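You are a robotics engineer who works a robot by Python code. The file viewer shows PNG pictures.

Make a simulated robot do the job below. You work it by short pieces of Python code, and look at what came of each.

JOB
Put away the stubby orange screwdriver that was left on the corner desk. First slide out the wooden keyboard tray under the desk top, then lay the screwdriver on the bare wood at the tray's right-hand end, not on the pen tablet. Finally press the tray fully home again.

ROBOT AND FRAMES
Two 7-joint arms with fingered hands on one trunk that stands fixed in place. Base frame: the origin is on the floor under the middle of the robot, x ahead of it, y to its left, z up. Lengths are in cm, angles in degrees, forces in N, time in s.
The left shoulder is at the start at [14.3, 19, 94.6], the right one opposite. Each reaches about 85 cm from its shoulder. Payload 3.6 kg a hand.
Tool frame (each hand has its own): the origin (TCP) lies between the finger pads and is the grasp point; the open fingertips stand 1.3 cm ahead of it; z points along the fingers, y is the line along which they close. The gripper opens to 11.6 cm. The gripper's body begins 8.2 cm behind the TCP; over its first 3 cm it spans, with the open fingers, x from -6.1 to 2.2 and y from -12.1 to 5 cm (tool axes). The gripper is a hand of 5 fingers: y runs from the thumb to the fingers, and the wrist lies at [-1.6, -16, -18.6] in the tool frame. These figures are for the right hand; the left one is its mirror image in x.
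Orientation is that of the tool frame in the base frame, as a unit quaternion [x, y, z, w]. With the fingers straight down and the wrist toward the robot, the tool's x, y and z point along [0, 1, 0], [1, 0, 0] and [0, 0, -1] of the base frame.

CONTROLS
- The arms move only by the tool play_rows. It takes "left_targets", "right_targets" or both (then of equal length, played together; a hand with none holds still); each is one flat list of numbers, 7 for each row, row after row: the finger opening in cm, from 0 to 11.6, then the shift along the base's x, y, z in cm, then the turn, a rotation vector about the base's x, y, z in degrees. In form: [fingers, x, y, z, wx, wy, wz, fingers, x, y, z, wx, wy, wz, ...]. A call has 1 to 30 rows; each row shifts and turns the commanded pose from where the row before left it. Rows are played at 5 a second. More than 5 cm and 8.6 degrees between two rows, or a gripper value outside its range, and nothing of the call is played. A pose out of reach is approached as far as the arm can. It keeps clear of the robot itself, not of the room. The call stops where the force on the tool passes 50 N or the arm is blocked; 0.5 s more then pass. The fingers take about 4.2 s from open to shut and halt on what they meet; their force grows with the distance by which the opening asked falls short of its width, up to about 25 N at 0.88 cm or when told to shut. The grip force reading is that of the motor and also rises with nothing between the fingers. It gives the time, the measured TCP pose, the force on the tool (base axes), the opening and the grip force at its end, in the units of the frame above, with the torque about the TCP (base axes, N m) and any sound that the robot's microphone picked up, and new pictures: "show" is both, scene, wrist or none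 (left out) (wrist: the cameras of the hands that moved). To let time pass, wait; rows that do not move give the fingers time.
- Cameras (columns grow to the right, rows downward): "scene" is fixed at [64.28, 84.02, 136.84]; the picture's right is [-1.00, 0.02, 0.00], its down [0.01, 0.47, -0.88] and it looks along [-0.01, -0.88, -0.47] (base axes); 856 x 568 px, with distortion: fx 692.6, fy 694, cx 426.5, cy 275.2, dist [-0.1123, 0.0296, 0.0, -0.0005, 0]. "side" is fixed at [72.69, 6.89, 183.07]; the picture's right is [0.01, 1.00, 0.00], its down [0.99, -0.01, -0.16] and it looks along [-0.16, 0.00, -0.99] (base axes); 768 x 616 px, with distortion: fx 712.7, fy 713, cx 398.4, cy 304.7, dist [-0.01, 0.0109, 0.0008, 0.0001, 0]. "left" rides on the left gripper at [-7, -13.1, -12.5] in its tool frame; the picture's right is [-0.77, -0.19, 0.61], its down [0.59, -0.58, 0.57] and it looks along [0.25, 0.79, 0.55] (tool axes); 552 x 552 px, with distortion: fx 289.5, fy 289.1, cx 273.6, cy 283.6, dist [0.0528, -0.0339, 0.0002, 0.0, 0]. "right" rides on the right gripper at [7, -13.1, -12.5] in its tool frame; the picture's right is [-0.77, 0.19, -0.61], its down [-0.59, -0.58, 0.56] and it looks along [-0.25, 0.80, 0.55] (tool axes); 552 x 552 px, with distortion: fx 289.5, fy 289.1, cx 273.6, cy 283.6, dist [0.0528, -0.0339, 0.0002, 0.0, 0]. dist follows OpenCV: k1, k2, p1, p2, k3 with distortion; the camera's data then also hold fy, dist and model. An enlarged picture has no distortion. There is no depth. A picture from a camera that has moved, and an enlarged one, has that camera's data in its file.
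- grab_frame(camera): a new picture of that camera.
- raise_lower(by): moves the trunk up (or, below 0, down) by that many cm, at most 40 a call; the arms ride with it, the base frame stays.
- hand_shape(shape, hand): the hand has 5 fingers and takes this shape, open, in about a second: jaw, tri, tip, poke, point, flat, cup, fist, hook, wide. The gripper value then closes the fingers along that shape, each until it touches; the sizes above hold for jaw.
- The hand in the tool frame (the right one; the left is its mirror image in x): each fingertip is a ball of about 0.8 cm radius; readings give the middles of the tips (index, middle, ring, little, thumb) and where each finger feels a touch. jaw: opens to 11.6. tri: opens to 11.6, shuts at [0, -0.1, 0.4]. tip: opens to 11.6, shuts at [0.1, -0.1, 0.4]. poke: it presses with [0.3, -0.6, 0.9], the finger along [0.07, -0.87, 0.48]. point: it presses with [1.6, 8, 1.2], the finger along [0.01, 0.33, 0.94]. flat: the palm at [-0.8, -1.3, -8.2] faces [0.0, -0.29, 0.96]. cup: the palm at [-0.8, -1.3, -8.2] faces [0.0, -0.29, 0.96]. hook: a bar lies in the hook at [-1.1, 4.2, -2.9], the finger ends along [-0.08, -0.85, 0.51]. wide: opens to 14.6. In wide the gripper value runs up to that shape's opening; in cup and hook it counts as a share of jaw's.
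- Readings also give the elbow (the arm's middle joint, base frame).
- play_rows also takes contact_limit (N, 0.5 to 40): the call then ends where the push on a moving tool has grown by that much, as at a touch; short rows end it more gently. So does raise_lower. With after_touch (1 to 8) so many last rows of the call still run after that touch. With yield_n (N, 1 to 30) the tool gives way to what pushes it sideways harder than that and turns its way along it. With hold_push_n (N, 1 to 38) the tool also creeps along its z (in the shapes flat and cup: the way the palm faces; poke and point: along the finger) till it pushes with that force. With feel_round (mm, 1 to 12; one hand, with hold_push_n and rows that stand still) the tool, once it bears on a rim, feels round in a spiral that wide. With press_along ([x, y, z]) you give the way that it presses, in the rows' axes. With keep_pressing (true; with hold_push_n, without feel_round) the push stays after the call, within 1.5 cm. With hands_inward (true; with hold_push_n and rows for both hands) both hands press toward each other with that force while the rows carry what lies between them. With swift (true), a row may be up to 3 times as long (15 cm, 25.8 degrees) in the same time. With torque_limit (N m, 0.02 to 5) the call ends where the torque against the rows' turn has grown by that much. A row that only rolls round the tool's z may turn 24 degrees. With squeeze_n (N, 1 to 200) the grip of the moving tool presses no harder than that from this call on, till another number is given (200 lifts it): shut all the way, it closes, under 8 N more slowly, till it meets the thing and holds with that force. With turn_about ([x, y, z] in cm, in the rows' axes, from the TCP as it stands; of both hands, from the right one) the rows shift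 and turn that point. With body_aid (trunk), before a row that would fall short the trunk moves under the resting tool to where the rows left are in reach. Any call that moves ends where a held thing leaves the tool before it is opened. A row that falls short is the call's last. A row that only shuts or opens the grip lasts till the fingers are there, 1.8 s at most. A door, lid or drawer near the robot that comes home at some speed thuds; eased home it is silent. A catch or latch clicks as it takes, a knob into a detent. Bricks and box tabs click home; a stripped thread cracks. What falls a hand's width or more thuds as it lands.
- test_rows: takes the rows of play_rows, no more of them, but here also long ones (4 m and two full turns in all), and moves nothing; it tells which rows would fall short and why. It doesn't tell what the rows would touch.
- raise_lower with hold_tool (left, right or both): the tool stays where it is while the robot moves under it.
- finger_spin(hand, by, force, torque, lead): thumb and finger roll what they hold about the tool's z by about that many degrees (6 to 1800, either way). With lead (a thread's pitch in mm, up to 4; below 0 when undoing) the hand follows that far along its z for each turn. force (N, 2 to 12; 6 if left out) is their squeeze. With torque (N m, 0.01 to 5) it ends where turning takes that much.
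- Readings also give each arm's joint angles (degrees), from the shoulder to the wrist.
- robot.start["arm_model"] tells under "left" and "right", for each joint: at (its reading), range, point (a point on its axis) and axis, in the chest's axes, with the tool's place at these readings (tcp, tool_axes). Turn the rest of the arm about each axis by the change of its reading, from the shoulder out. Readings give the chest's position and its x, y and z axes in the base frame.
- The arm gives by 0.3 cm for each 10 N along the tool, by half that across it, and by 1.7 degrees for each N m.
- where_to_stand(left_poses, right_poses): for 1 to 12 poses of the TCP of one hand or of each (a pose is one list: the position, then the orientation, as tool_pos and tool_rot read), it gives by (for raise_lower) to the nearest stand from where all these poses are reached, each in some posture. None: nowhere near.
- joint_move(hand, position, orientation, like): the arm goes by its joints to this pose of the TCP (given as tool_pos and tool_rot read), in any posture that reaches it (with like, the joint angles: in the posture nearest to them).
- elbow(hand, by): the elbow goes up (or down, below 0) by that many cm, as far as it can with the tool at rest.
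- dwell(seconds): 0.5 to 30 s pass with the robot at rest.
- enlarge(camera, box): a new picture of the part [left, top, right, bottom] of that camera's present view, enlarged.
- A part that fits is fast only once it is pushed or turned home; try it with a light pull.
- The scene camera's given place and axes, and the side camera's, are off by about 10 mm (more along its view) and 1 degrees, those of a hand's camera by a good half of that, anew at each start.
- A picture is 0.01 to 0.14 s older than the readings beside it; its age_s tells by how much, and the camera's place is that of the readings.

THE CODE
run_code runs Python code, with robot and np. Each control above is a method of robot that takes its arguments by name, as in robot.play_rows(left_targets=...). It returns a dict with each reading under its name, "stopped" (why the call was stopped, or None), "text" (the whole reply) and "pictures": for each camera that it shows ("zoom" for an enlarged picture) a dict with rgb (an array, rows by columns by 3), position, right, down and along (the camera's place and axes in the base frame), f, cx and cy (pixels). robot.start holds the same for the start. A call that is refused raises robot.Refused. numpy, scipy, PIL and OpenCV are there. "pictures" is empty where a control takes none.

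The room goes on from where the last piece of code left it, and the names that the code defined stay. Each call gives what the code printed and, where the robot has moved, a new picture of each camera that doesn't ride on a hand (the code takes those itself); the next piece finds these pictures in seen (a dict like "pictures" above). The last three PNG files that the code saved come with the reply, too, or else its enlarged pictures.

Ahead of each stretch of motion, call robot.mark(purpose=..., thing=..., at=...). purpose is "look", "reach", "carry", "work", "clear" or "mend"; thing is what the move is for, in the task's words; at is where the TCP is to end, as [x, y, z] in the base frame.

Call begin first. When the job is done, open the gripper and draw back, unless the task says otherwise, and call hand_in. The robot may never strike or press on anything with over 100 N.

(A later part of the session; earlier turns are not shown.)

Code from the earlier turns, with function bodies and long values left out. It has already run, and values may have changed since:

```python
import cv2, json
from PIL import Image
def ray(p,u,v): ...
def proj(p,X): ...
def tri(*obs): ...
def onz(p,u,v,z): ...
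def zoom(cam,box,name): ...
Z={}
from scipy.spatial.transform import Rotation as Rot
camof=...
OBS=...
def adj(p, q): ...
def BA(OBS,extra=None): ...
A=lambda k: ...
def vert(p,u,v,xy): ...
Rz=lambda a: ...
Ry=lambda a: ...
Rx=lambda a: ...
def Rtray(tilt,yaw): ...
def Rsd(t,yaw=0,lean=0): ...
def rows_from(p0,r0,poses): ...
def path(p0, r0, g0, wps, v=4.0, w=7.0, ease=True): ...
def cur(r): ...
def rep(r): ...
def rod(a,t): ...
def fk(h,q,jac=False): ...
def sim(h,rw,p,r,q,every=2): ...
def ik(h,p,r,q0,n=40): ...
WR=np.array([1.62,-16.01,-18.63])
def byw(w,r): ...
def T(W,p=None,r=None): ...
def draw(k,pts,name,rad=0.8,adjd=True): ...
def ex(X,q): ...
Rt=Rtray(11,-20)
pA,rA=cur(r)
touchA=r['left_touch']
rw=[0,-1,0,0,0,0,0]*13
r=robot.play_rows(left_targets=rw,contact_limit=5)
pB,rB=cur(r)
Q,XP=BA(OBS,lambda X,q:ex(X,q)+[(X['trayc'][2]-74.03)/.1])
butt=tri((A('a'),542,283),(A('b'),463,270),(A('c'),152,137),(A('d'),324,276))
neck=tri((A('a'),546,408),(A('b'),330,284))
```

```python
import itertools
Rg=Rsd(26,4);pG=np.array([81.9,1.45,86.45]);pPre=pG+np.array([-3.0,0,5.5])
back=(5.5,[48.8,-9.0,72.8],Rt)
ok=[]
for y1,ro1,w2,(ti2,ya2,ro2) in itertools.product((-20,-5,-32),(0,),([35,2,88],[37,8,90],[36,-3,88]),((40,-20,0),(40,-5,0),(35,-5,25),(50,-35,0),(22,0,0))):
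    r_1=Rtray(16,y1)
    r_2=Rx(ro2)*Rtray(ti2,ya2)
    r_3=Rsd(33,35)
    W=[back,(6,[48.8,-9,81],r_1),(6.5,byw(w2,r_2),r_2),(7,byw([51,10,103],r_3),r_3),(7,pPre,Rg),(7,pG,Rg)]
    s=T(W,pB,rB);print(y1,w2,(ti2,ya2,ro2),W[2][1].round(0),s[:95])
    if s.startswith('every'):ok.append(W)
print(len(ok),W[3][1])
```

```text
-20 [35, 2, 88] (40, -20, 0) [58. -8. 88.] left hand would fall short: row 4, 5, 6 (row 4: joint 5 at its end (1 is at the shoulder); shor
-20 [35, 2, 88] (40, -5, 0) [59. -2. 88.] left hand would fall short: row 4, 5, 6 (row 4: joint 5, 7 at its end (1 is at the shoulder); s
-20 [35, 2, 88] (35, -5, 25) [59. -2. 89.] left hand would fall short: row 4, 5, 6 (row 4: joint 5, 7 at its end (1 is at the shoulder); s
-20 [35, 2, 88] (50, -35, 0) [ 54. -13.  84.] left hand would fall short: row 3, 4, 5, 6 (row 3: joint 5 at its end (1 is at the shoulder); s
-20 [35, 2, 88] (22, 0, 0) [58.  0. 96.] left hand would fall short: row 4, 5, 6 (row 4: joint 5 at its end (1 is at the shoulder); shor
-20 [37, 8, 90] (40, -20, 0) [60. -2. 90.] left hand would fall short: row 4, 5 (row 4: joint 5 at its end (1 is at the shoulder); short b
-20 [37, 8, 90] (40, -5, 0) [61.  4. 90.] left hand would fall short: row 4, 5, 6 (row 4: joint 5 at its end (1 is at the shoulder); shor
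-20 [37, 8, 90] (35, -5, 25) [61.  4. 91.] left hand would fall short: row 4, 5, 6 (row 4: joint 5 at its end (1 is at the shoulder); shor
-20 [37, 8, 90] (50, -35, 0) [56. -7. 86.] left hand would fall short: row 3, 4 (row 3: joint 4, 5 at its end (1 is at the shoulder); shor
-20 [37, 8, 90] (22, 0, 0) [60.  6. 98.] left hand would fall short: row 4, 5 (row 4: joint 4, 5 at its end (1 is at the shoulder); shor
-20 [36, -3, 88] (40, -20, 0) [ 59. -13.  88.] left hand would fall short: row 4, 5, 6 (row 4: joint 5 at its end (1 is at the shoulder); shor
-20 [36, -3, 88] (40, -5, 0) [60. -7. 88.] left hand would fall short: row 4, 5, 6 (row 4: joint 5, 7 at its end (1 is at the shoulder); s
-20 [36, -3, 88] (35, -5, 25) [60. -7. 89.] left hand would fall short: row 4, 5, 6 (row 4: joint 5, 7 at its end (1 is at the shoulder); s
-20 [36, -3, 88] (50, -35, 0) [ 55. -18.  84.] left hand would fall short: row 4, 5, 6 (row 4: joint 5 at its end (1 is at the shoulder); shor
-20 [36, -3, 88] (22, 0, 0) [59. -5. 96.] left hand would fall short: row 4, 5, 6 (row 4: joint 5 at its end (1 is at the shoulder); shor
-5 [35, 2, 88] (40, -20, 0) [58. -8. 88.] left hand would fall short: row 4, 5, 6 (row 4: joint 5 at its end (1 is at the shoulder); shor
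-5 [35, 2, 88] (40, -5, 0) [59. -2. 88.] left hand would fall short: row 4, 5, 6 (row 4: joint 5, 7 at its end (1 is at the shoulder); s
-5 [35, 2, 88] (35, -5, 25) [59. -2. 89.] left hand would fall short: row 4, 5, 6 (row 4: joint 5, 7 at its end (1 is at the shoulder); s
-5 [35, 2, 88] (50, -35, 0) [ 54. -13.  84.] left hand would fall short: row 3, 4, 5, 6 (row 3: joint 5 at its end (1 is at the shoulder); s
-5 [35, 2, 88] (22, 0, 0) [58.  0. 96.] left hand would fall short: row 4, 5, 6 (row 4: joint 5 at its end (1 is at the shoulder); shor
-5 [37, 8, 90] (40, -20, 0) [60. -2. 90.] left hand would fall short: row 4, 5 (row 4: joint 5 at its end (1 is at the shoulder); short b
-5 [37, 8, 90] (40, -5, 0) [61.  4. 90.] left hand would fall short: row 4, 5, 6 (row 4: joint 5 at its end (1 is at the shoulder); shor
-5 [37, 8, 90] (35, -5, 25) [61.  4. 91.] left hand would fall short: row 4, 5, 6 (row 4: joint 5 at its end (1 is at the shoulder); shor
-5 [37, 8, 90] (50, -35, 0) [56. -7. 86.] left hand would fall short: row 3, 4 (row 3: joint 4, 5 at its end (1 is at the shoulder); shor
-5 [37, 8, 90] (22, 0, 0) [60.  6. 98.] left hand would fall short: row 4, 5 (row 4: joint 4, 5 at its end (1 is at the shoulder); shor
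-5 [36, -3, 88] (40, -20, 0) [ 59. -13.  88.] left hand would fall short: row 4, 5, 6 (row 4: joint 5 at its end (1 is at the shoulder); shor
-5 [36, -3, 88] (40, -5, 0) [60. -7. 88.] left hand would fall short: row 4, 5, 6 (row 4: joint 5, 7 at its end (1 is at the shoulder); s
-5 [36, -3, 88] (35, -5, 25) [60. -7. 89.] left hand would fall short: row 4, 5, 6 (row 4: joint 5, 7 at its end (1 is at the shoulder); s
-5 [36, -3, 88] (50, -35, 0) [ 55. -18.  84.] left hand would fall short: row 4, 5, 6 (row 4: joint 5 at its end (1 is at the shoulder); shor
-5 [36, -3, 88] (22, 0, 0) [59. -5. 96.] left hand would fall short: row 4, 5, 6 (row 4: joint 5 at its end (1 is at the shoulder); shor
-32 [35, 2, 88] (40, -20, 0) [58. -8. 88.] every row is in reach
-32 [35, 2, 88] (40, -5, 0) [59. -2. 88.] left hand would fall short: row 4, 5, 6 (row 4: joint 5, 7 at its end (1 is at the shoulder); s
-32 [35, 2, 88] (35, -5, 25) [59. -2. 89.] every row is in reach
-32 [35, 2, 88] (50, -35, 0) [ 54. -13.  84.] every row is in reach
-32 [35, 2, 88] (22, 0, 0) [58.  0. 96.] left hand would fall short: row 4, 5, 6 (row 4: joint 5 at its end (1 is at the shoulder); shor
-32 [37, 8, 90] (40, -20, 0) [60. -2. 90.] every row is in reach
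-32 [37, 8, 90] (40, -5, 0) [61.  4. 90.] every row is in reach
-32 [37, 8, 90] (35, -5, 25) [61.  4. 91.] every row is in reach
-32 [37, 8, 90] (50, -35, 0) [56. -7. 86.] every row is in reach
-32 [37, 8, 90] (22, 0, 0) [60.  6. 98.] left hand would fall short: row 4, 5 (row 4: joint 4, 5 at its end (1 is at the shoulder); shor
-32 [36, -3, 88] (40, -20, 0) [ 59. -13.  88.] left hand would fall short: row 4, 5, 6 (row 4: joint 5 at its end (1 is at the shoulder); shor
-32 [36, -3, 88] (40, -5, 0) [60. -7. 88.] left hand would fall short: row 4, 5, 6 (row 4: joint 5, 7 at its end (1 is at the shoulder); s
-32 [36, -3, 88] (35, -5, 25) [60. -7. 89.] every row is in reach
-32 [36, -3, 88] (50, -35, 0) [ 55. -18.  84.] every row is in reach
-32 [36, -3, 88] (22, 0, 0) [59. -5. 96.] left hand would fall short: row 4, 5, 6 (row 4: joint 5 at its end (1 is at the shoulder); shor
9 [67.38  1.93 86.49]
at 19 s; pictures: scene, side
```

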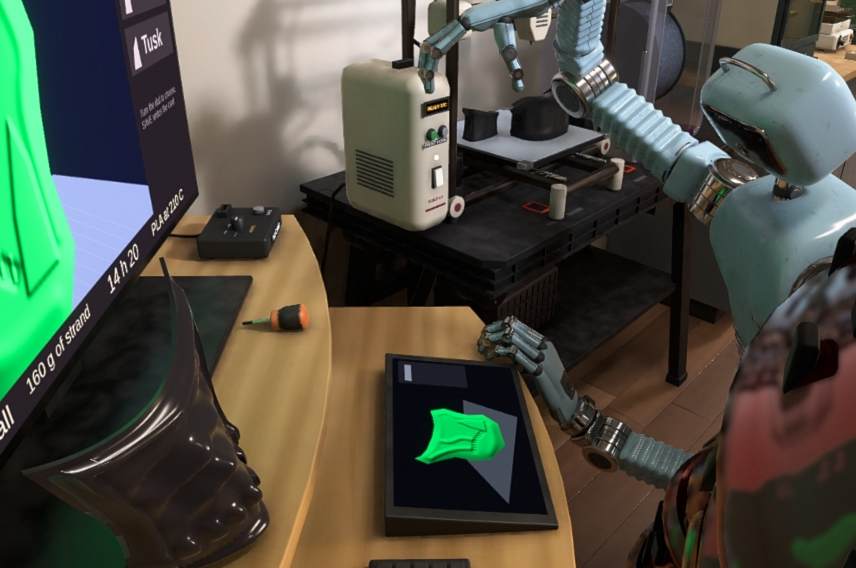

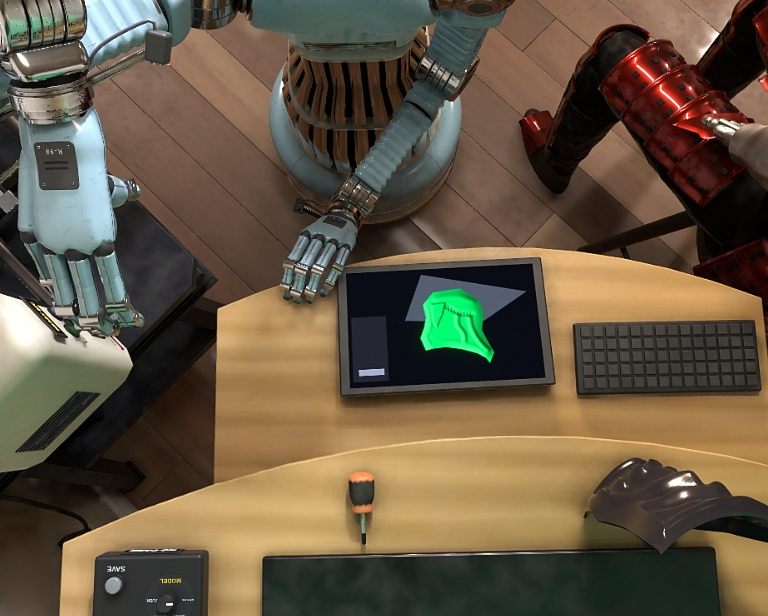

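```python
pc=np.array([53.4,-9.14,72.8])
def mk(y1,ya2=-30):
    return [(5.5,[48.8,-8.7,73.0],Rtray(11,-22)),(5.5,[48.6,-9,81],Rtray(16,y1)),(6.5,[56,-7.5,88],Rtray(44,ya2)),(7,[68,-0.5,91.5],Rsd(33,35)),(7,pPre,Rg)]
for y1 in (-30,-33,-36,-40):
    rw=[5.5,0,0,0,0,0,0]+path(pc,Rt,5.5,mk(y1),v=3.5,w=6.5)
    print(y1,len(rw)//7,robot.test_rows(left_targets=rw)['text'].split('\n')[0][:150])
rw=[5.5,0,0,0,0,0,0]+path(pc,Rt,5.5,mk(-35),v=3.5,w=6.5)
EY=[-21.35,-14.56,-7.57,-.33,7.02,14,21,28];EX=[79.66,77.01,74.78,72.93,71.67,70.95,70.65,70.95]
def trace(rw,p,r,pts):
    p=np.array(p,float)
    for x in np.array(rw).reshape(-1,7):
        p=p+x[1:4];r=Rot.from_rotvec(np.radians(x[4:]))*r
        g=x[0]/2+.8
        L=p+r.apply([[0,-g-.6,.4],[2.7,g,0],[-7,-13.1,-12.5],WR])
        print(p.round(1),'th',L[0].round(1),'gap %.1f'%(np.interp(L[0][1],EY,EX)-24-L[0][0]-.8),'ring',L[1].round(1),'cam',L[2].round(0),'wr',L[3].round(0))
trace(rw,pc,Rt,None)
```

```text
-30 25 left hand would fall short: row 11, 12, 13, 14, 15, 16, 17, 18, 19 (row 11: joint 4, 5 at its end (1 is at the shoulder); short by 1.4 cm and 5.0 degr
-33 25 every row is in reach
-36 25 every row is in reach
-40 26 every row is in reach
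[53.4 -9.1 72.8] th [53.  -9.  68.6] gap -2.6 ring [55.  -6.8 76.3] cam [ 37. -11.  62.] wr [34. -0. 61.]
[51.8 -9.  72.8] th [51.4 -8.8 68.7] gap -1.0 ring [53.4 -6.7 76.3] cam [ 35. -10.  62.] wr [32.  0. 61.]
[49.1 -8.7 72.9] th [48.7 -8.6 68.8] gap 1.6 ring [50.7 -6.5 76.4] cam [ 33. -10.  62.] wr [30.  1. 61.]
[48.7 -8.8 74.5] th [48.2 -8.5 70.4] gap 2.1 ring [50.6 -6.7 78. ] cam [32. -8. 64.] wr [30.  2. 63.]
[48.6 -8.9 78.8] th [48.1 -8.6 74.7] gap 2.3 ring [50.8 -7.1 82.3] cam [32. -7. 69.] wr [31.  4. 68.]
[48.7 -9.  81.8] th [47.9 -8.5 77.7] gap 2.3 ring [51.1 -7.4 85.2] cam [32. -6. 73.] wr [31.  5. 72.]
[49.8 -8.8 83.8] th [48.6 -8.  79.7] gap 1.6 ring [52.5 -7.4 87.1] cam [32. -5. 77.] wr [31.  6. 77.]
[51.6 -8.5 85.5] th [50.  -7.5 81.5] gap -0.1 ring [54.7 -7.2 88.8] cam [33. -5. 81.] wr [32.  6. 81.]
[53.8 -8.  86.9] th [51.7 -6.8 83. ] gap -1.9 ring [57.2 -6.9 90. ] cam [35. -5. 84.] wr [34.  6. 85.]
[55.7 -7.6 87.9] th [53.2 -6.2 84.2] gap -3.6 ring [59.4 -6.6 90.8] cam [37. -5. 87.] wr [35.  6. 89.]
[57.2 -7.1 88.5] th [54.6 -5.2 85.1] gap -5.2 ring [61.  -6.5 91.4] cam [38. -4. 88.] wr [37.  7. 92.]
[58.5 -6.4 89.1] th [55.9 -4.1 85.9] gap -6.8 ring [62.5 -6.2 92. ] cam [39. -3. 90.] wr [39.  7. 94.]
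[59.8 -5.5 89.6] th [57.1 -2.9 86.7] gap -8.3 ring [63.8 -5.7 92.5] cam [41. -2. 91.] wr [40.  8. 96.]
[61.  -4.6 90.1] th [58.3 -1.7 87.5] gap -9.8 ring [65.1 -5.2 92.8] cam [42. -1. 93.] wr [42.  8. 99.]
[62.3 -3.7 90.5] th [59.5 -0.4 88.3] gap -11.4 ring [66.4 -4.6 93. ] cam [44.  0. 94.] wr [ 44.   9. 101.]
[63.5 -2.8 90.8] th [60.8  0.8 89.1] gap -12.9 ring [67.8 -4.  93.2] cam [45.  1. 95.] wr [ 46.   9. 103.]
[64.9 -1.9 91.1] th [62.2  1.9 89.8] gap -14.4 ring [69.2 -3.5 93.2] cam [47.  2. 96.] wr [ 47.   9. 105.]
[66.3 -1.1 91.3] th [63.7  2.9 90.5] gap -16.1 ring [70.7 -3.1 93.1] cam [48.  3. 97.] wr [ 49.   8. 106.]
[68.  -0.5 91.5] th [65.3  3.6 91.1] gap -17.9 ring [72.3 -2.7 93. ] cam [50.  3. 98.] wr [ 52.   8. 108.]
[69.8 -0.  91.6] th [67.6  4.4 91.3] gap -20.2 ring [73.9 -2.7 93. ] cam [52.  5. 99.] wr [ 55.  10. 108.]
[71.8  0.4 91.8] th [70.   5.  91.4] gap -22.8 ring [75.6 -2.6 93.1] cam [55.  8. 99.] wr [ 58.  12. 109.]
[74.   0.8 91.9] th [72.7  5.6 91.5] gap -25.6 ring [77.5 -2.6 93.1] cam [ 59.  10. 100.] wr [ 62.  14. 109.]
[76.3  1.1 91.9] th [75.5  6.  91.6] gap -28.5 ring [79.4 -2.6 93.1] cam [ 62.  12. 100.] wr [ 66.  15. 109.]
[78.1  1.4 91.9] th [77.7  6.3 91.6] gap -30.7 ring [80.9 -2.7 93.1] cam [ 65.  13. 100.] wr [ 70.  17. 109.]
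[78.9  1.4 92. ] th [78.7  6.4 91.6] gap -31.7 ring [81.6 -2.7 93.1] cam [ 66.  14. 100.] wr [ 71.  17. 109.]
at 19 s; pictures: scene, side
```

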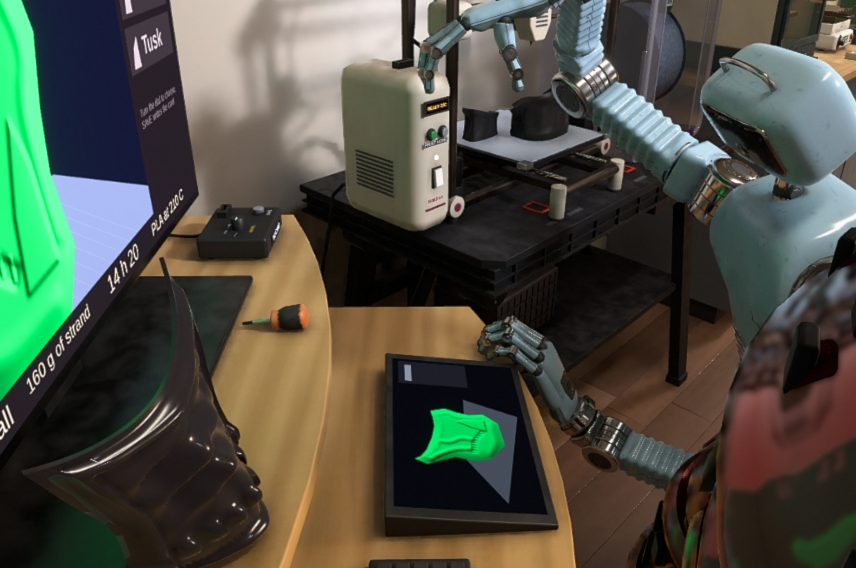

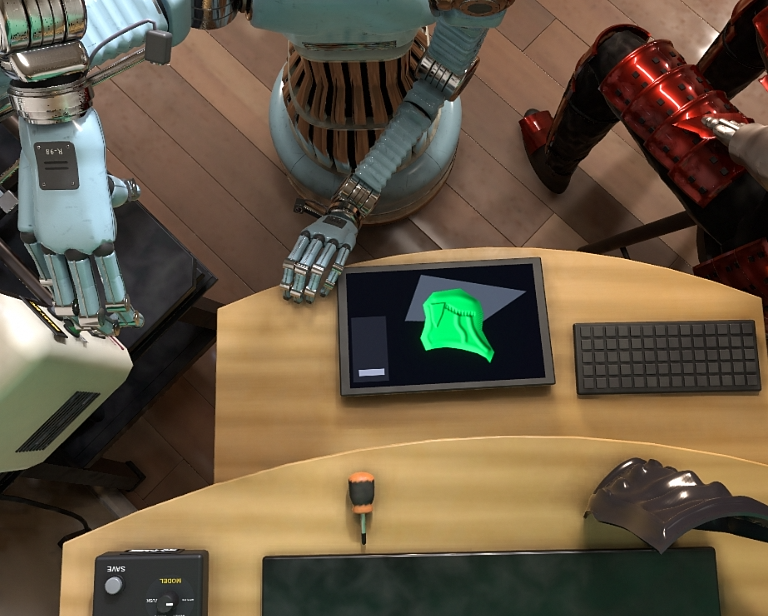

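```python
Wm=mk(-37)
rw=[5.5,0,0,0,0,0,0]+path(pc,Rt,5.5,Wm,v=3.5,w=6.5)
s=robot.test_rows(left_targets=rw)['text'];print(s)
assert s.startswith('every')
robot.mark(purpose='clear',thing='keyboard tray',at=[48.8,-8.7,73.0])
r=robot.play_rows(left_targets=rw[:21]);print(r['stopped'],r['left_tool_pos'],r['left_grip_width'],r['left_force'])
s=robot.test_rows(left_targets=rw[21:])['text'];print(s)
if r['stopped'] is None and s.startswith('every'):
    robot.mark(purpose='reach',thing='stubby orange screwdriver',at=[float(x) for x in pG])
    r=robot.play_rows(left_targets=rw[21:],show='wrist');rep(r)
    Z['L3']=r['pictures']['left'];camof['L3']='left'
    Image.fromarray(Z['L3']['rgb']).resize((1104,1104),Image.LANCZOS).save('L3.png')
```

```text
every row is in reach
left fingertips at the last pose, as now bent (base frame): [[78.5, -0.6, 91.2], [80.0, -0.5, 92.0], [81.3, -0.3, 93.3], [82.2, -0.1, 95.5], [78.9, 3.3, 91.7]]
None [48.92, -8.61, 72.88] 5.6 [0.5, 0.1, 0.9]
every row is in reach
left fingertips at the last pose, as now bent (base frame): [[78.5, -2.0, 91.2], [80.2, -2.0, 92.0], [81.4, -1.9, 93.3], [82.3, -2.0, 95.5], [78.8, 5.2, 91.6]]
stopped None
t 25.6
left_tool_pos [78.96, 1.48, 92.08]
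left_tool_rot [0.975, 0.032, 0.222, -0.009]
left_force [-0.3, 0.9, 0.3]
left_wrist_torque [-0.03, -0.01, 0.01]
left_grip_width 7.04
left_gripper_force 0.1
left_shape jaw
left_fingertips [[-0.92, 4.25, 0.52], [1.04, 4.27, 0.45], [2.73, 4.35, -0.12], [4.38, 4.61, -1.69], [0.1, -4.41, 0.5]]
left_joint angles [102.4, 27.4, -4.5, 43.5, 66.2, -86.9, -74.2]
left_elbow [46.45, 20.83, 95.39]
right_tool_pos [56.37, -20.41, 113.39]
right_elbow [34.78, -39.21, 109.19]
left joints allow a turn about the tool's z of [0.0, -150.0]
chest position [10.46, 0.0, 95.11]
at 26 s; pictures: scene, side, L3.png
```

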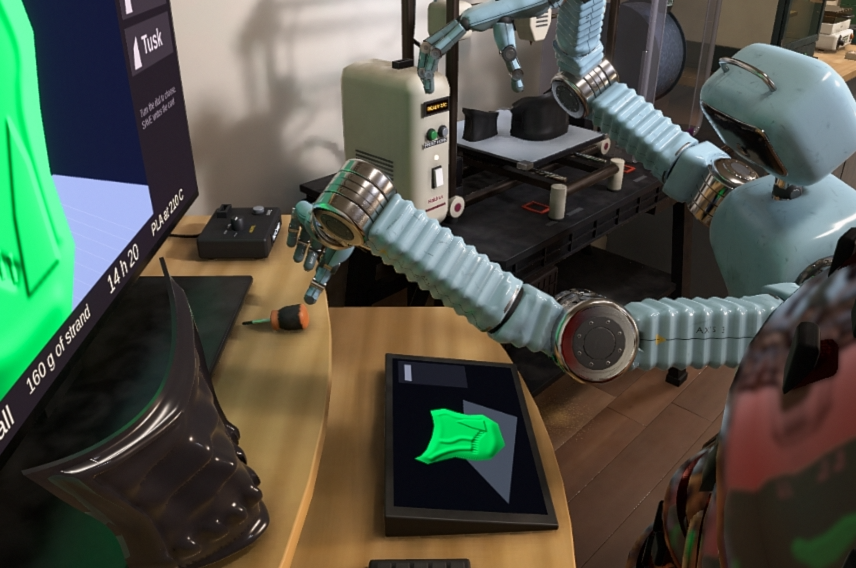

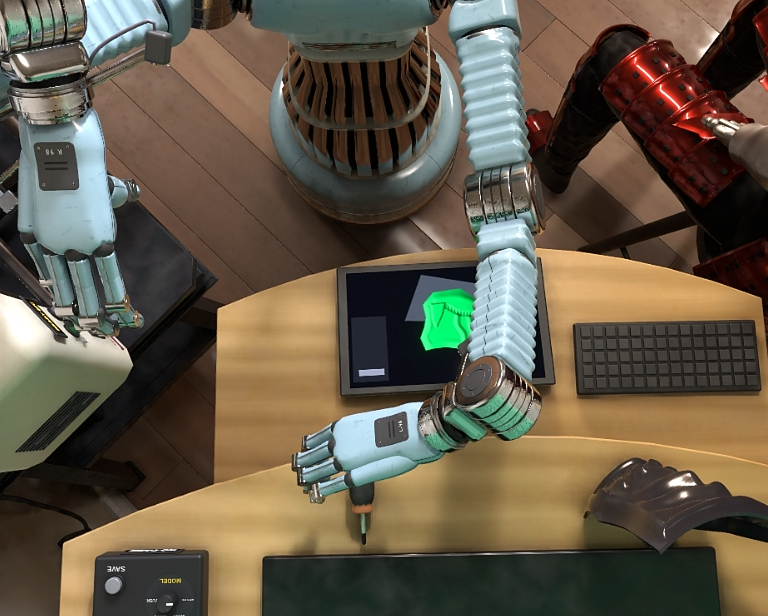

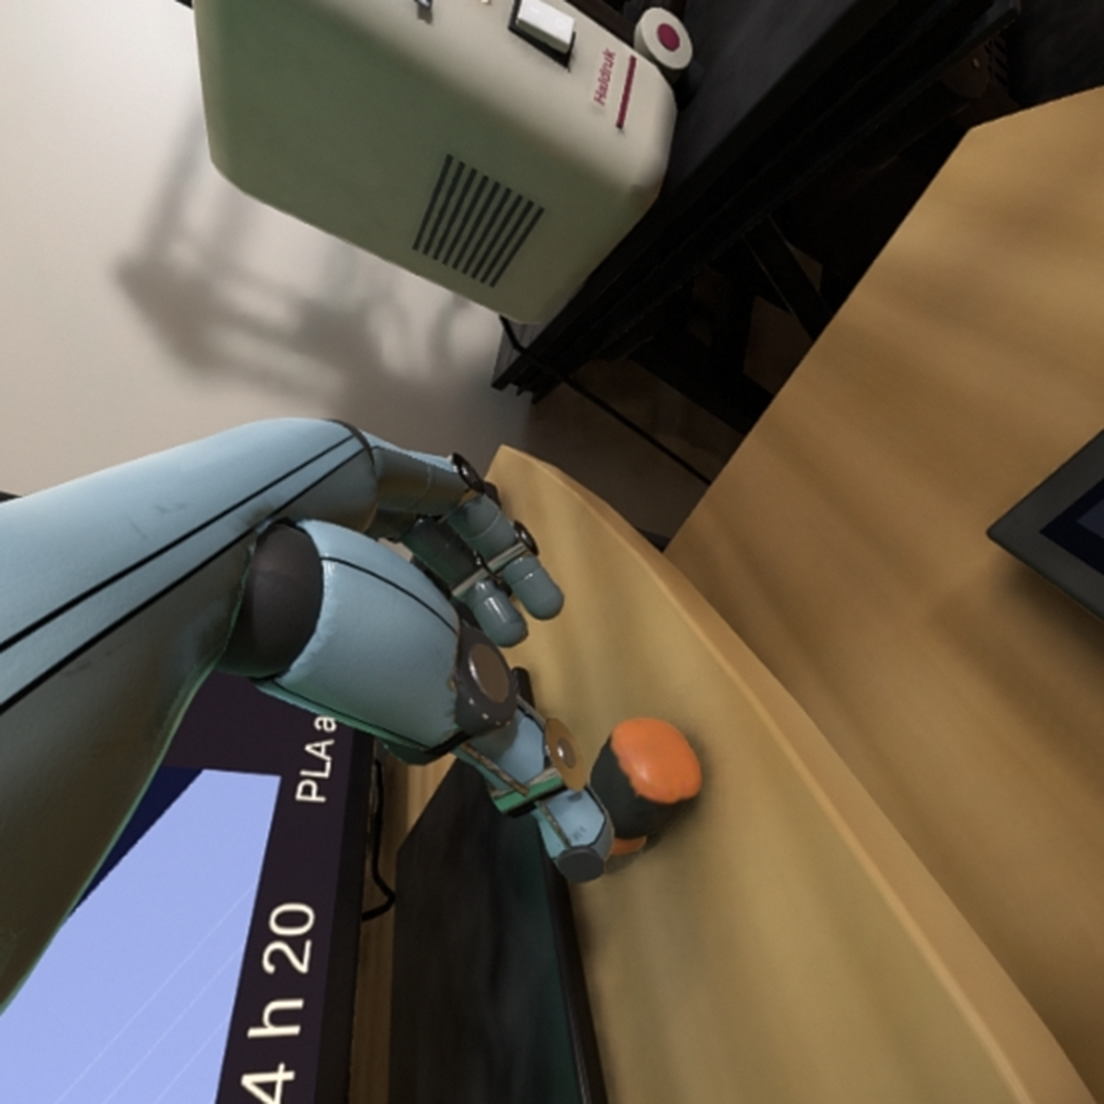

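```python
Z['L3z']=zoom('left',[260,320,390,450],'L3z');camof['L3z']='left'
k='L3z';p=A(k);im=p['rgb'].copy()
def sec(xc,zc,yc,a,b):
    t=np.linspace(0,2*np.pi,40);c,s=np.cos(t),np.sin(t)
    return np.stack([xc+0.13*b*s,yc+a*np.sign(c)*np.abs(c)**.7,zc+b*np.sign(s)*np.abs(s)**.7],1)
for xc,zc,a_,b_ in[(81.1,86.22,1.7,1.5),(82.4,86.03,1.73,1.55),(85.1,85.7,1.35,1.2)]:
    cv2.polylines(im,[proj(p,sec(xc,zc,1.45,a_,b_)).round().astype(np.int32)],True,(0,255,255),1)
cv2.circle(im,tuple(int(v) for v in proj(p,butt[0])[0]),3,(0,0,255),-1)
Image.fromarray(im).resize((1104,1104)).save('L3z.png')
print(proj(A('L3'),[XP['deskc'],XP['mat'],[55.77,-21.3,74.0],[69.61,-1.9,77.56],XP['vent1']])*2)
p3,r3=cur(r)
for t,yaw in[(26,4),(24,4),(22,5),(20,5),(20,8)]:
    print(t,yaw,T([(6,pG+[-.5,0,2.5],Rsd(t,yaw)),(6,pG,Rsd(t,yaw)),(6,pG+[-1,0,4],Rsd(t,yaw))],p3,r3))
```

```text
L3z (552, 552, 3)
[[502.39 442.21]
 [515.94 664.33]
 [970.76 128.85]
 [985.83 528.5 ]
 [452.42 152.88]]
26 4 every row is in reach
24 4 every row is in reach
22 5 every row is in reach
20 5 left hand would fall short: row 1 (row 1: the arm is stretched; short by 0.5 cm and 1.0 degrees; the last pose is in reach with the trunk moved by -5.0 cm; with body_aid 
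20 8 every row is in reach
at 26 s; pictures: scene, side, L3z.png
```

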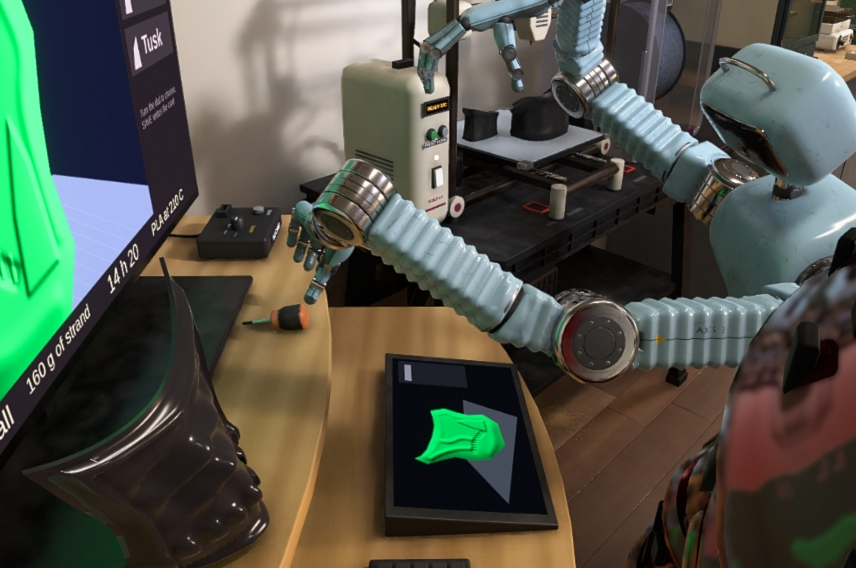

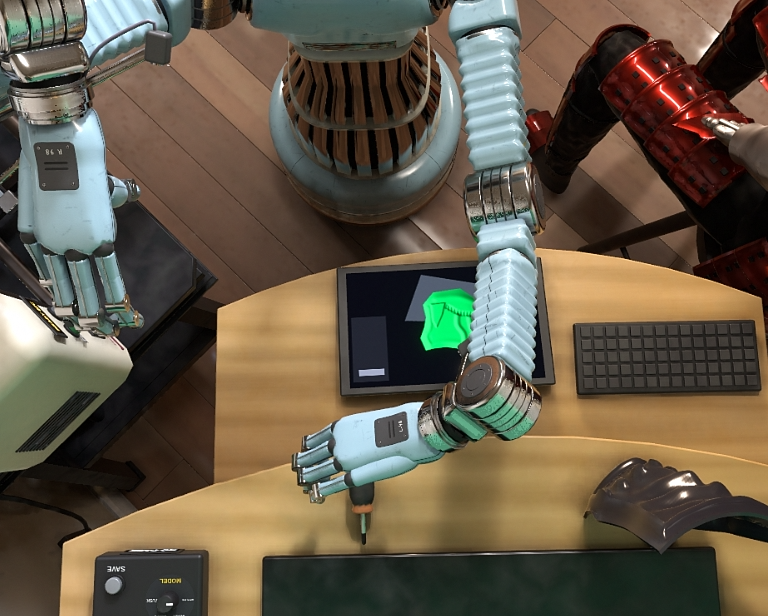

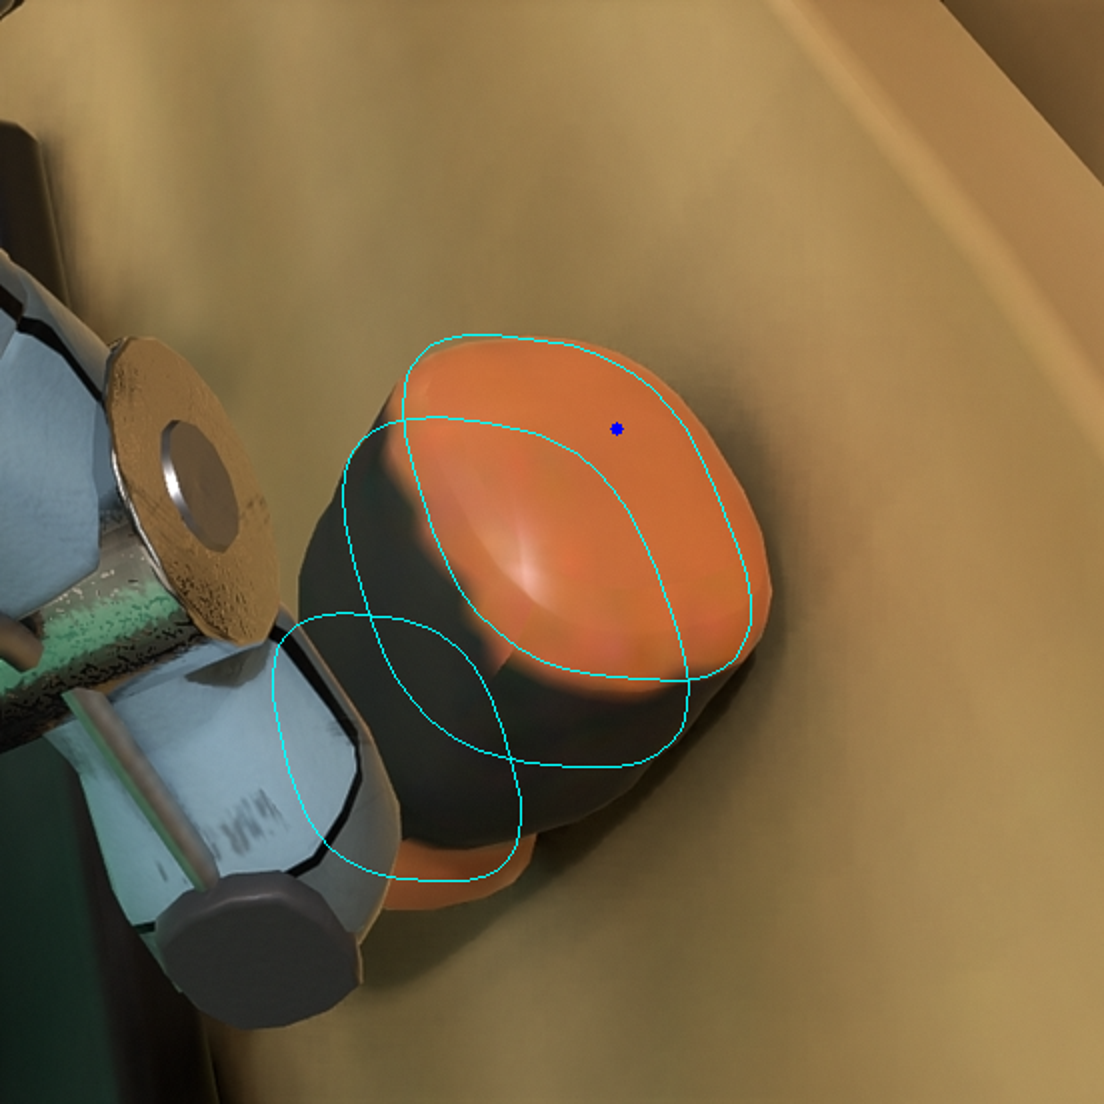

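```python
Rg=Rsd(24,4);pG=np.array([82.0,1.5,86.25])
rw=path(p3,r3,7,[(6.5,pG+[-.8,0,2.8],Rsd(25,4)),(5.8,pG,Rg)],v=1.8)
s=robot.test_rows(left_targets=rw)['text'];print(s)
assert s.startswith('every')
r=robot.play_rows(left_targets=rw);rep(r)
if r['stopped'] is None and np.linalg.norm(r['left_force'])<3:
    r=robot.play_rows(left_targets=[0,0,0,0,0,0,0]*2,squeeze_n=10,show='wrist');rep(r)
    Z['L4z']=zoom('left',[210,260,370,420],'L4z');camof['L4z']='left'
    Z['s4']=zoom('scene',[220,270,355,360],'s4');camof['s4']='scene'
```

```text
every row is in reach
left fingertips at the last pose, as now bent (base frame): [[81.5, -2.7, 85.4], [83.3, -2.6, 86.2], [84.6, -2.6, 87.4], [85.5, -2.8, 89.6], [81.8, 6.0, 85.8]]
stopped None
t 27.2
left_tool_pos [81.96, 1.42, 86.39]
left_tool_rot [0.977, 0.035, 0.21, -0.008]
left_force [-0.4, 0.2, 1.1]
left_wrist_torque [-0.07, -0.02, -0.01]
left_grip_width 5.79
left_gripper_force 0.1
left_shape jaw
left_fingertips [[-0.95, 3.65, 0.55], [1.02, 3.77, 0.41], [2.7, 3.79, -0.09], [4.44, 4.15, -1.64], [0.08, -3.64, 0.5]]
left_touch [[-1.33, 3.75, 1.45], None, None, None, None]
left_joint angles [106.8, 24.8, -4.3, 22.0, 66.1, -79.2, -87.9]
left_elbow [46.24, 18.82, 97.26]
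right_tool_pos [56.35, -20.39, 113.41]
right_elbow [34.78, -39.21, 109.19]
left joints allow a turn about the tool's z of [0.0, 0.0]
chest position [10.44, 0.0, 95.11]
stopped None
t 29.0
left_tool_pos [81.92, 1.43, 86.35]
left_tool_rot [0.977, 0.035, 0.211, -0.008]
left_force [0.3, -1.2, 0.5]
left_mean force [-0.03, -0.23, 1.22]
left_wrist_torque [-0.04, 0.04, -0.02]
left_grip_width 3.06
left_gripper_force 10.3
left_shape jaw
left_fingertips [[-0.9, 2.53, 0.46], [0.99, 2.49, 0.45], [2.64, 1.71, -0.03], [4.45, 2.1, -1.67], [-0.05, -2.31, 0.39]]
left_touch [[-0.9, 2.14, 0.34], [0.89, 1.85, 0.42], None, None, [-0.15, -1.42, -0.74]]
left_joint angles [106.1, 24.8, -4.4, 23.3, 66.1, -79.4, -87.3]
left_elbow [46.26, 19.05, 96.86]
right_tool_pos [56.36, -20.4, 113.4]
right_elbow [34.78, -39.21, 109.19]
left joints allow a turn about the tool's z of [0.0, 0.0]
chest position [10.45, 0.0, 95.11]
L4z (552, 552, 3)
s4 (569, 856, 3)
at 29 s; pictures: scene, side, L4z.png, s4.png
```

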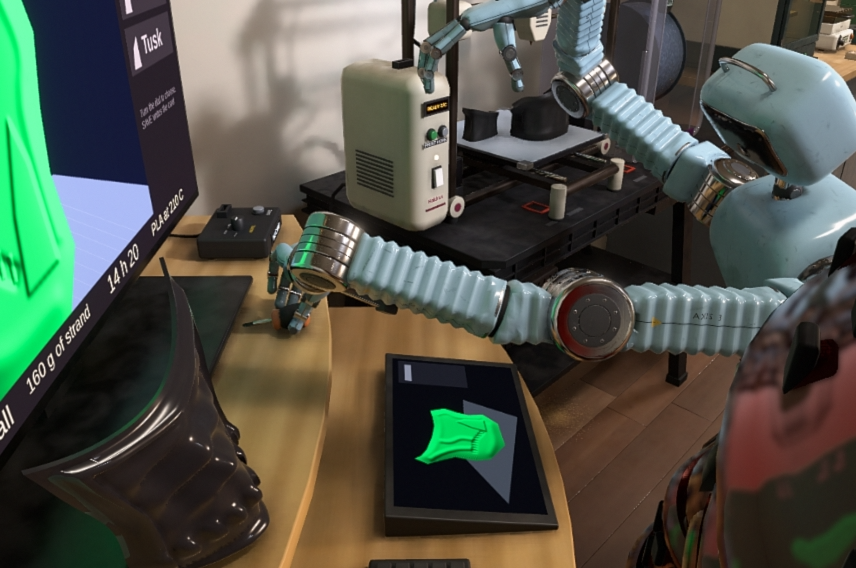

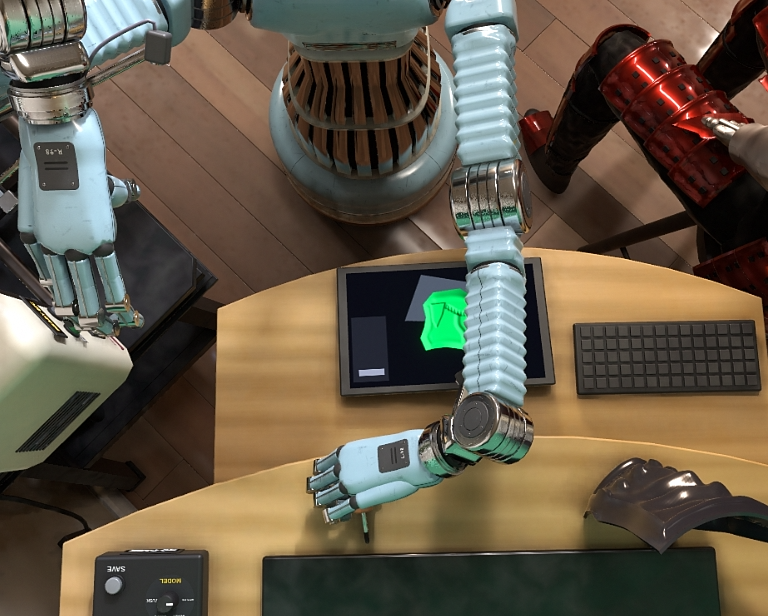

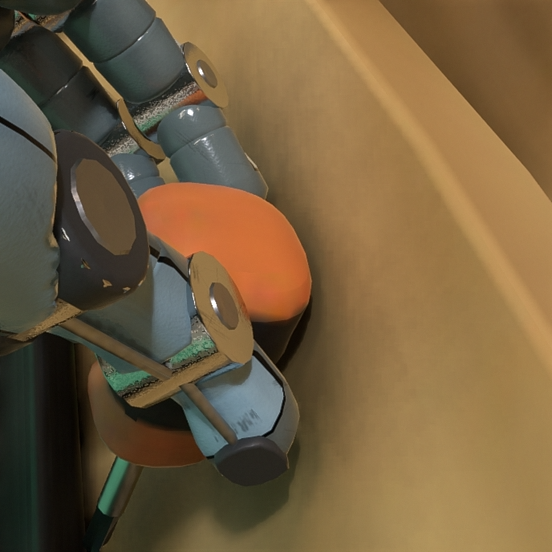

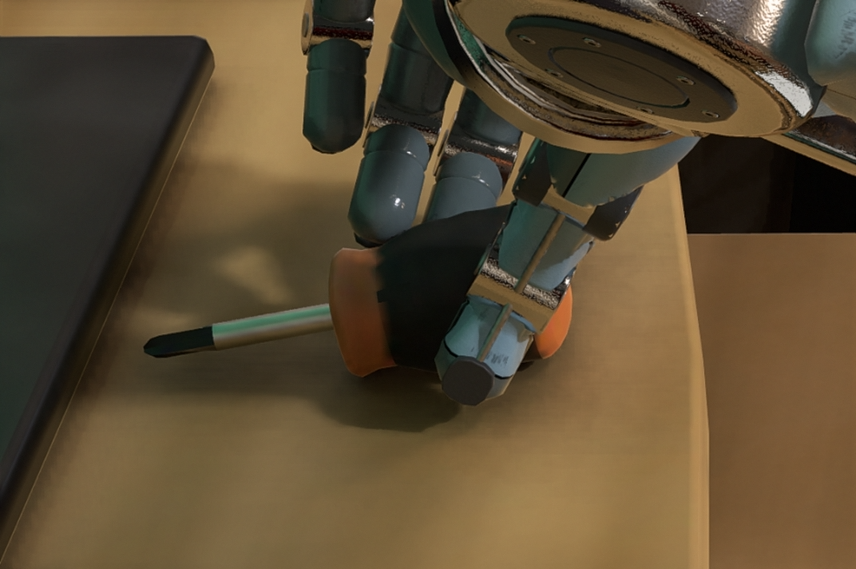

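```python
p4,r4=cur(r)
pL=np.array([64.0,-11.8,76.0])
Wc=[(0,p4+[-2,0,3.2],Rg),(0,[69,-7.5,88.5],Rg),(0,[64.5,-11.5,82],Rg),(0,pL+[0,0,1.3],Rg)]
rw=path(p4,r4,0,Wc,v=2.6)
s=robot.test_rows(left_targets=rw)['text'];print(s,len(rw)//7)
print(p4+np.cumsum(np.array(rw).reshape(-1,7)[:,1:4],0))
assert s.startswith('every')
robot.mark(purpose='carry',thing='stubby orange screwdriver',at=[float(x) for x in pL])
r=robot.play_rows(left_targets=rw[:14]);print(r['stopped'],r['left_tool_pos'],r['left_grip_width'],r.get('left_touch'))
tch=r.get('left_touch') or [None]*5
if r['stopped'] is None and r['left_grip_width']>2.7 and tch[4] and tch[1] and tch[0]:
    r=robot.play_rows(left_targets=rw[14:])
rep(r)
Z['L5z']=zoom('left',[210,280,370,440],'L5z');camof['L5z']='left'
```

```text
every row is in reach
left fingertips at the last pose, as now bent (base frame): [[63.5, -14.2, 76.3], [65.2, -14.1, 77.1], [66.5, -13.3, 78.3], [67.4, -13.5, 80.5], [63.9, -9.4, 76.8]] 15
[[ 81.51   1.43  87.28]
 [ 80.58   1.43  89.1 ]
 [ 79.12   1.29  89.54]
 [ 77.33   0.33  89.48]
 [ 75.36  -1.28  89.35]
 [ 73.32  -3.23  89.17]
 [ 71.36  -5.22  88.93]
 [ 69.62  -6.94  88.63]
 [ 68.12  -8.28  88.07]
 [ 66.63  -9.63  86.55]
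 [ 65.35 -10.79  84.45]
 [ 64.55 -11.47  82.24]
 [ 64.18 -11.69  80.04]
 [ 64.02 -11.79  78.2 ]
 [ 64.   -11.8   77.3 ]]
None [80.53, 1.53, 89.08] 2.89 [[-0.74, 2.17, 0.37], [0.92, 1.82, 0.46], None, None, [-0.38, -1.36, -0.66]]
stopped None
t 33.4
left_tool_pos [64.04, -11.61, 77.28]
left_tool_rot [0.978, 0.034, 0.208, -0.006]
left_force [-0.8, -0.2, -0.4]
left_wrist_torque [0.02, 0.03, 0.0]
left_grip_width 2.89
left_gripper_force 9.8
left_shape jaw
left_fingertips [[-0.9, 2.53, 0.46], [0.95, 2.42, 0.55], [2.64, 1.71, -0.03], [4.45, 2.1, -1.67], [-0.05, -2.31, 0.39]]
left_touch [[-0.84, 2.07, 0.35], [0.89, 1.93, 0.43], None, None, [-0.23, -1.37, -0.64]]
left_joint angles [70.4, 14.9, -15.6, 95.4, 52.2, -82.9, -44.6]
left_elbow [40.45, 19.34, 76.92]
right_tool_pos [56.37, -20.39, 113.4]
right_elbow [34.78, -39.21, 109.19]
left joints allow a turn about the tool's z of [60.0, -80.0]
chest position [10.47, 0.0, 95.1]
L5z (552, 552, 3)
at 33 s; pictures: scene, side, L5z.png
```

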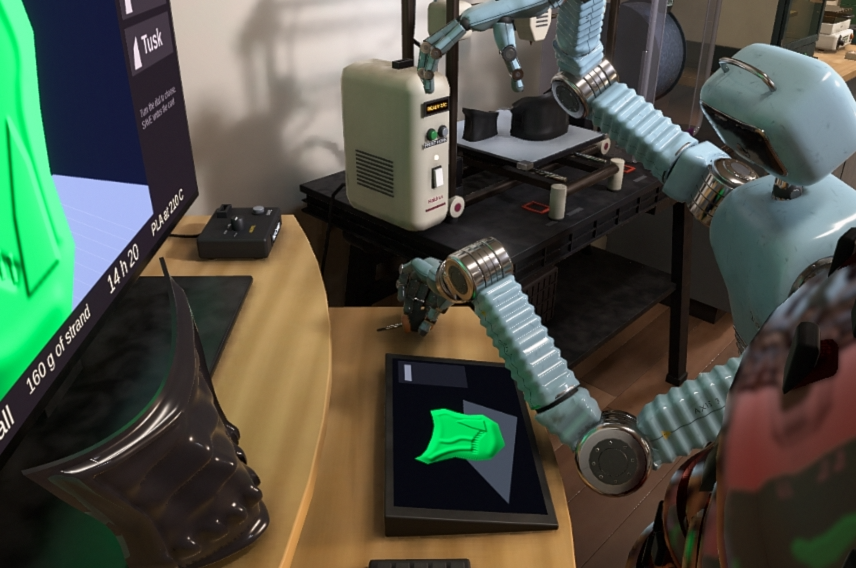

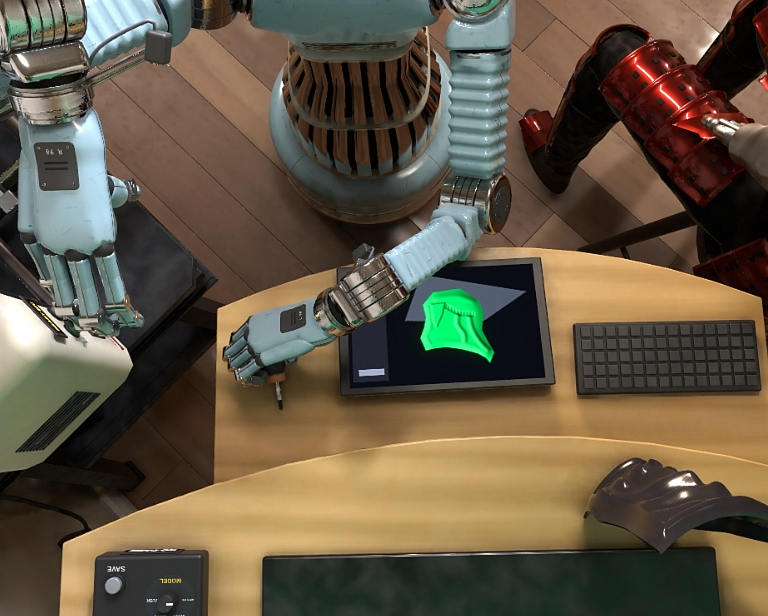

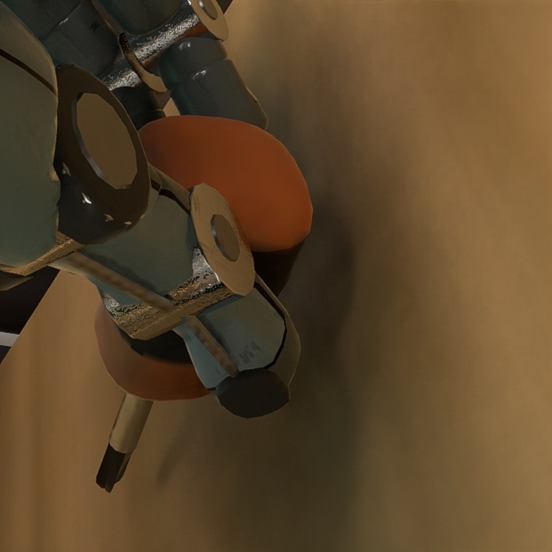

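```python
rw=[]
for d in [.4,.4,.2,.15,.15,.15,.15]: rw+=[0,0,0,-d,0,0,0]
r=robot.play_rows(left_targets=rw,contact_limit=2.5);rep(r)
Z['L6z']=zoom('left',[210,280,370,440],'L6z');camof['L6z']='left'
Z['s6']=zoom('scene',[350,270,485,360],'s6');camof['s6']='scene'
```

```text
stopped stopped in row 7 (left hand): the force on the tool changed by as much as was asked; the commanded pose now lies on the row's line, as far along as the tool got
t 35.4
left_tool_pos [64.0, -11.69, 75.97]
left_tool_rot [0.978, 0.034, 0.208, -0.006]
left_force [-0.3, -0.5, -0.5]
left_wrist_torque [0.0, -0.01, 0.0]
left_grip_width 2.89
left_gripper_force 10.3
left_shape jaw
left_fingertips [[-0.9, 2.53, 0.46], [0.95, 2.42, 0.55], [2.64, 1.71, -0.03], [4.45, 2.1, -1.67], [-0.05, -2.31, 0.39]]
left_touch [[-0.81, 2.14, 0.32], [0.87, 1.86, 0.5], None, None, [-0.32, -1.48, -0.65]]
left_joint angles [69.0, 14.7, -16.3, 95.3, 51.7, -81.6, -45.4]
left_elbow [39.66, 19.14, 76.07]
right_tool_pos [56.37, -20.39, 113.39]
right_elbow [34.78, -39.21, 109.19]
left joints allow a turn about the tool's z of [60.0, -80.0]
chest position [10.46, 0.0, 95.1]
L6z (552, 552, 3)
s6 (569, 856, 3)
at 35 s; pictures: scene, side, L6z.png, s6.png
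```

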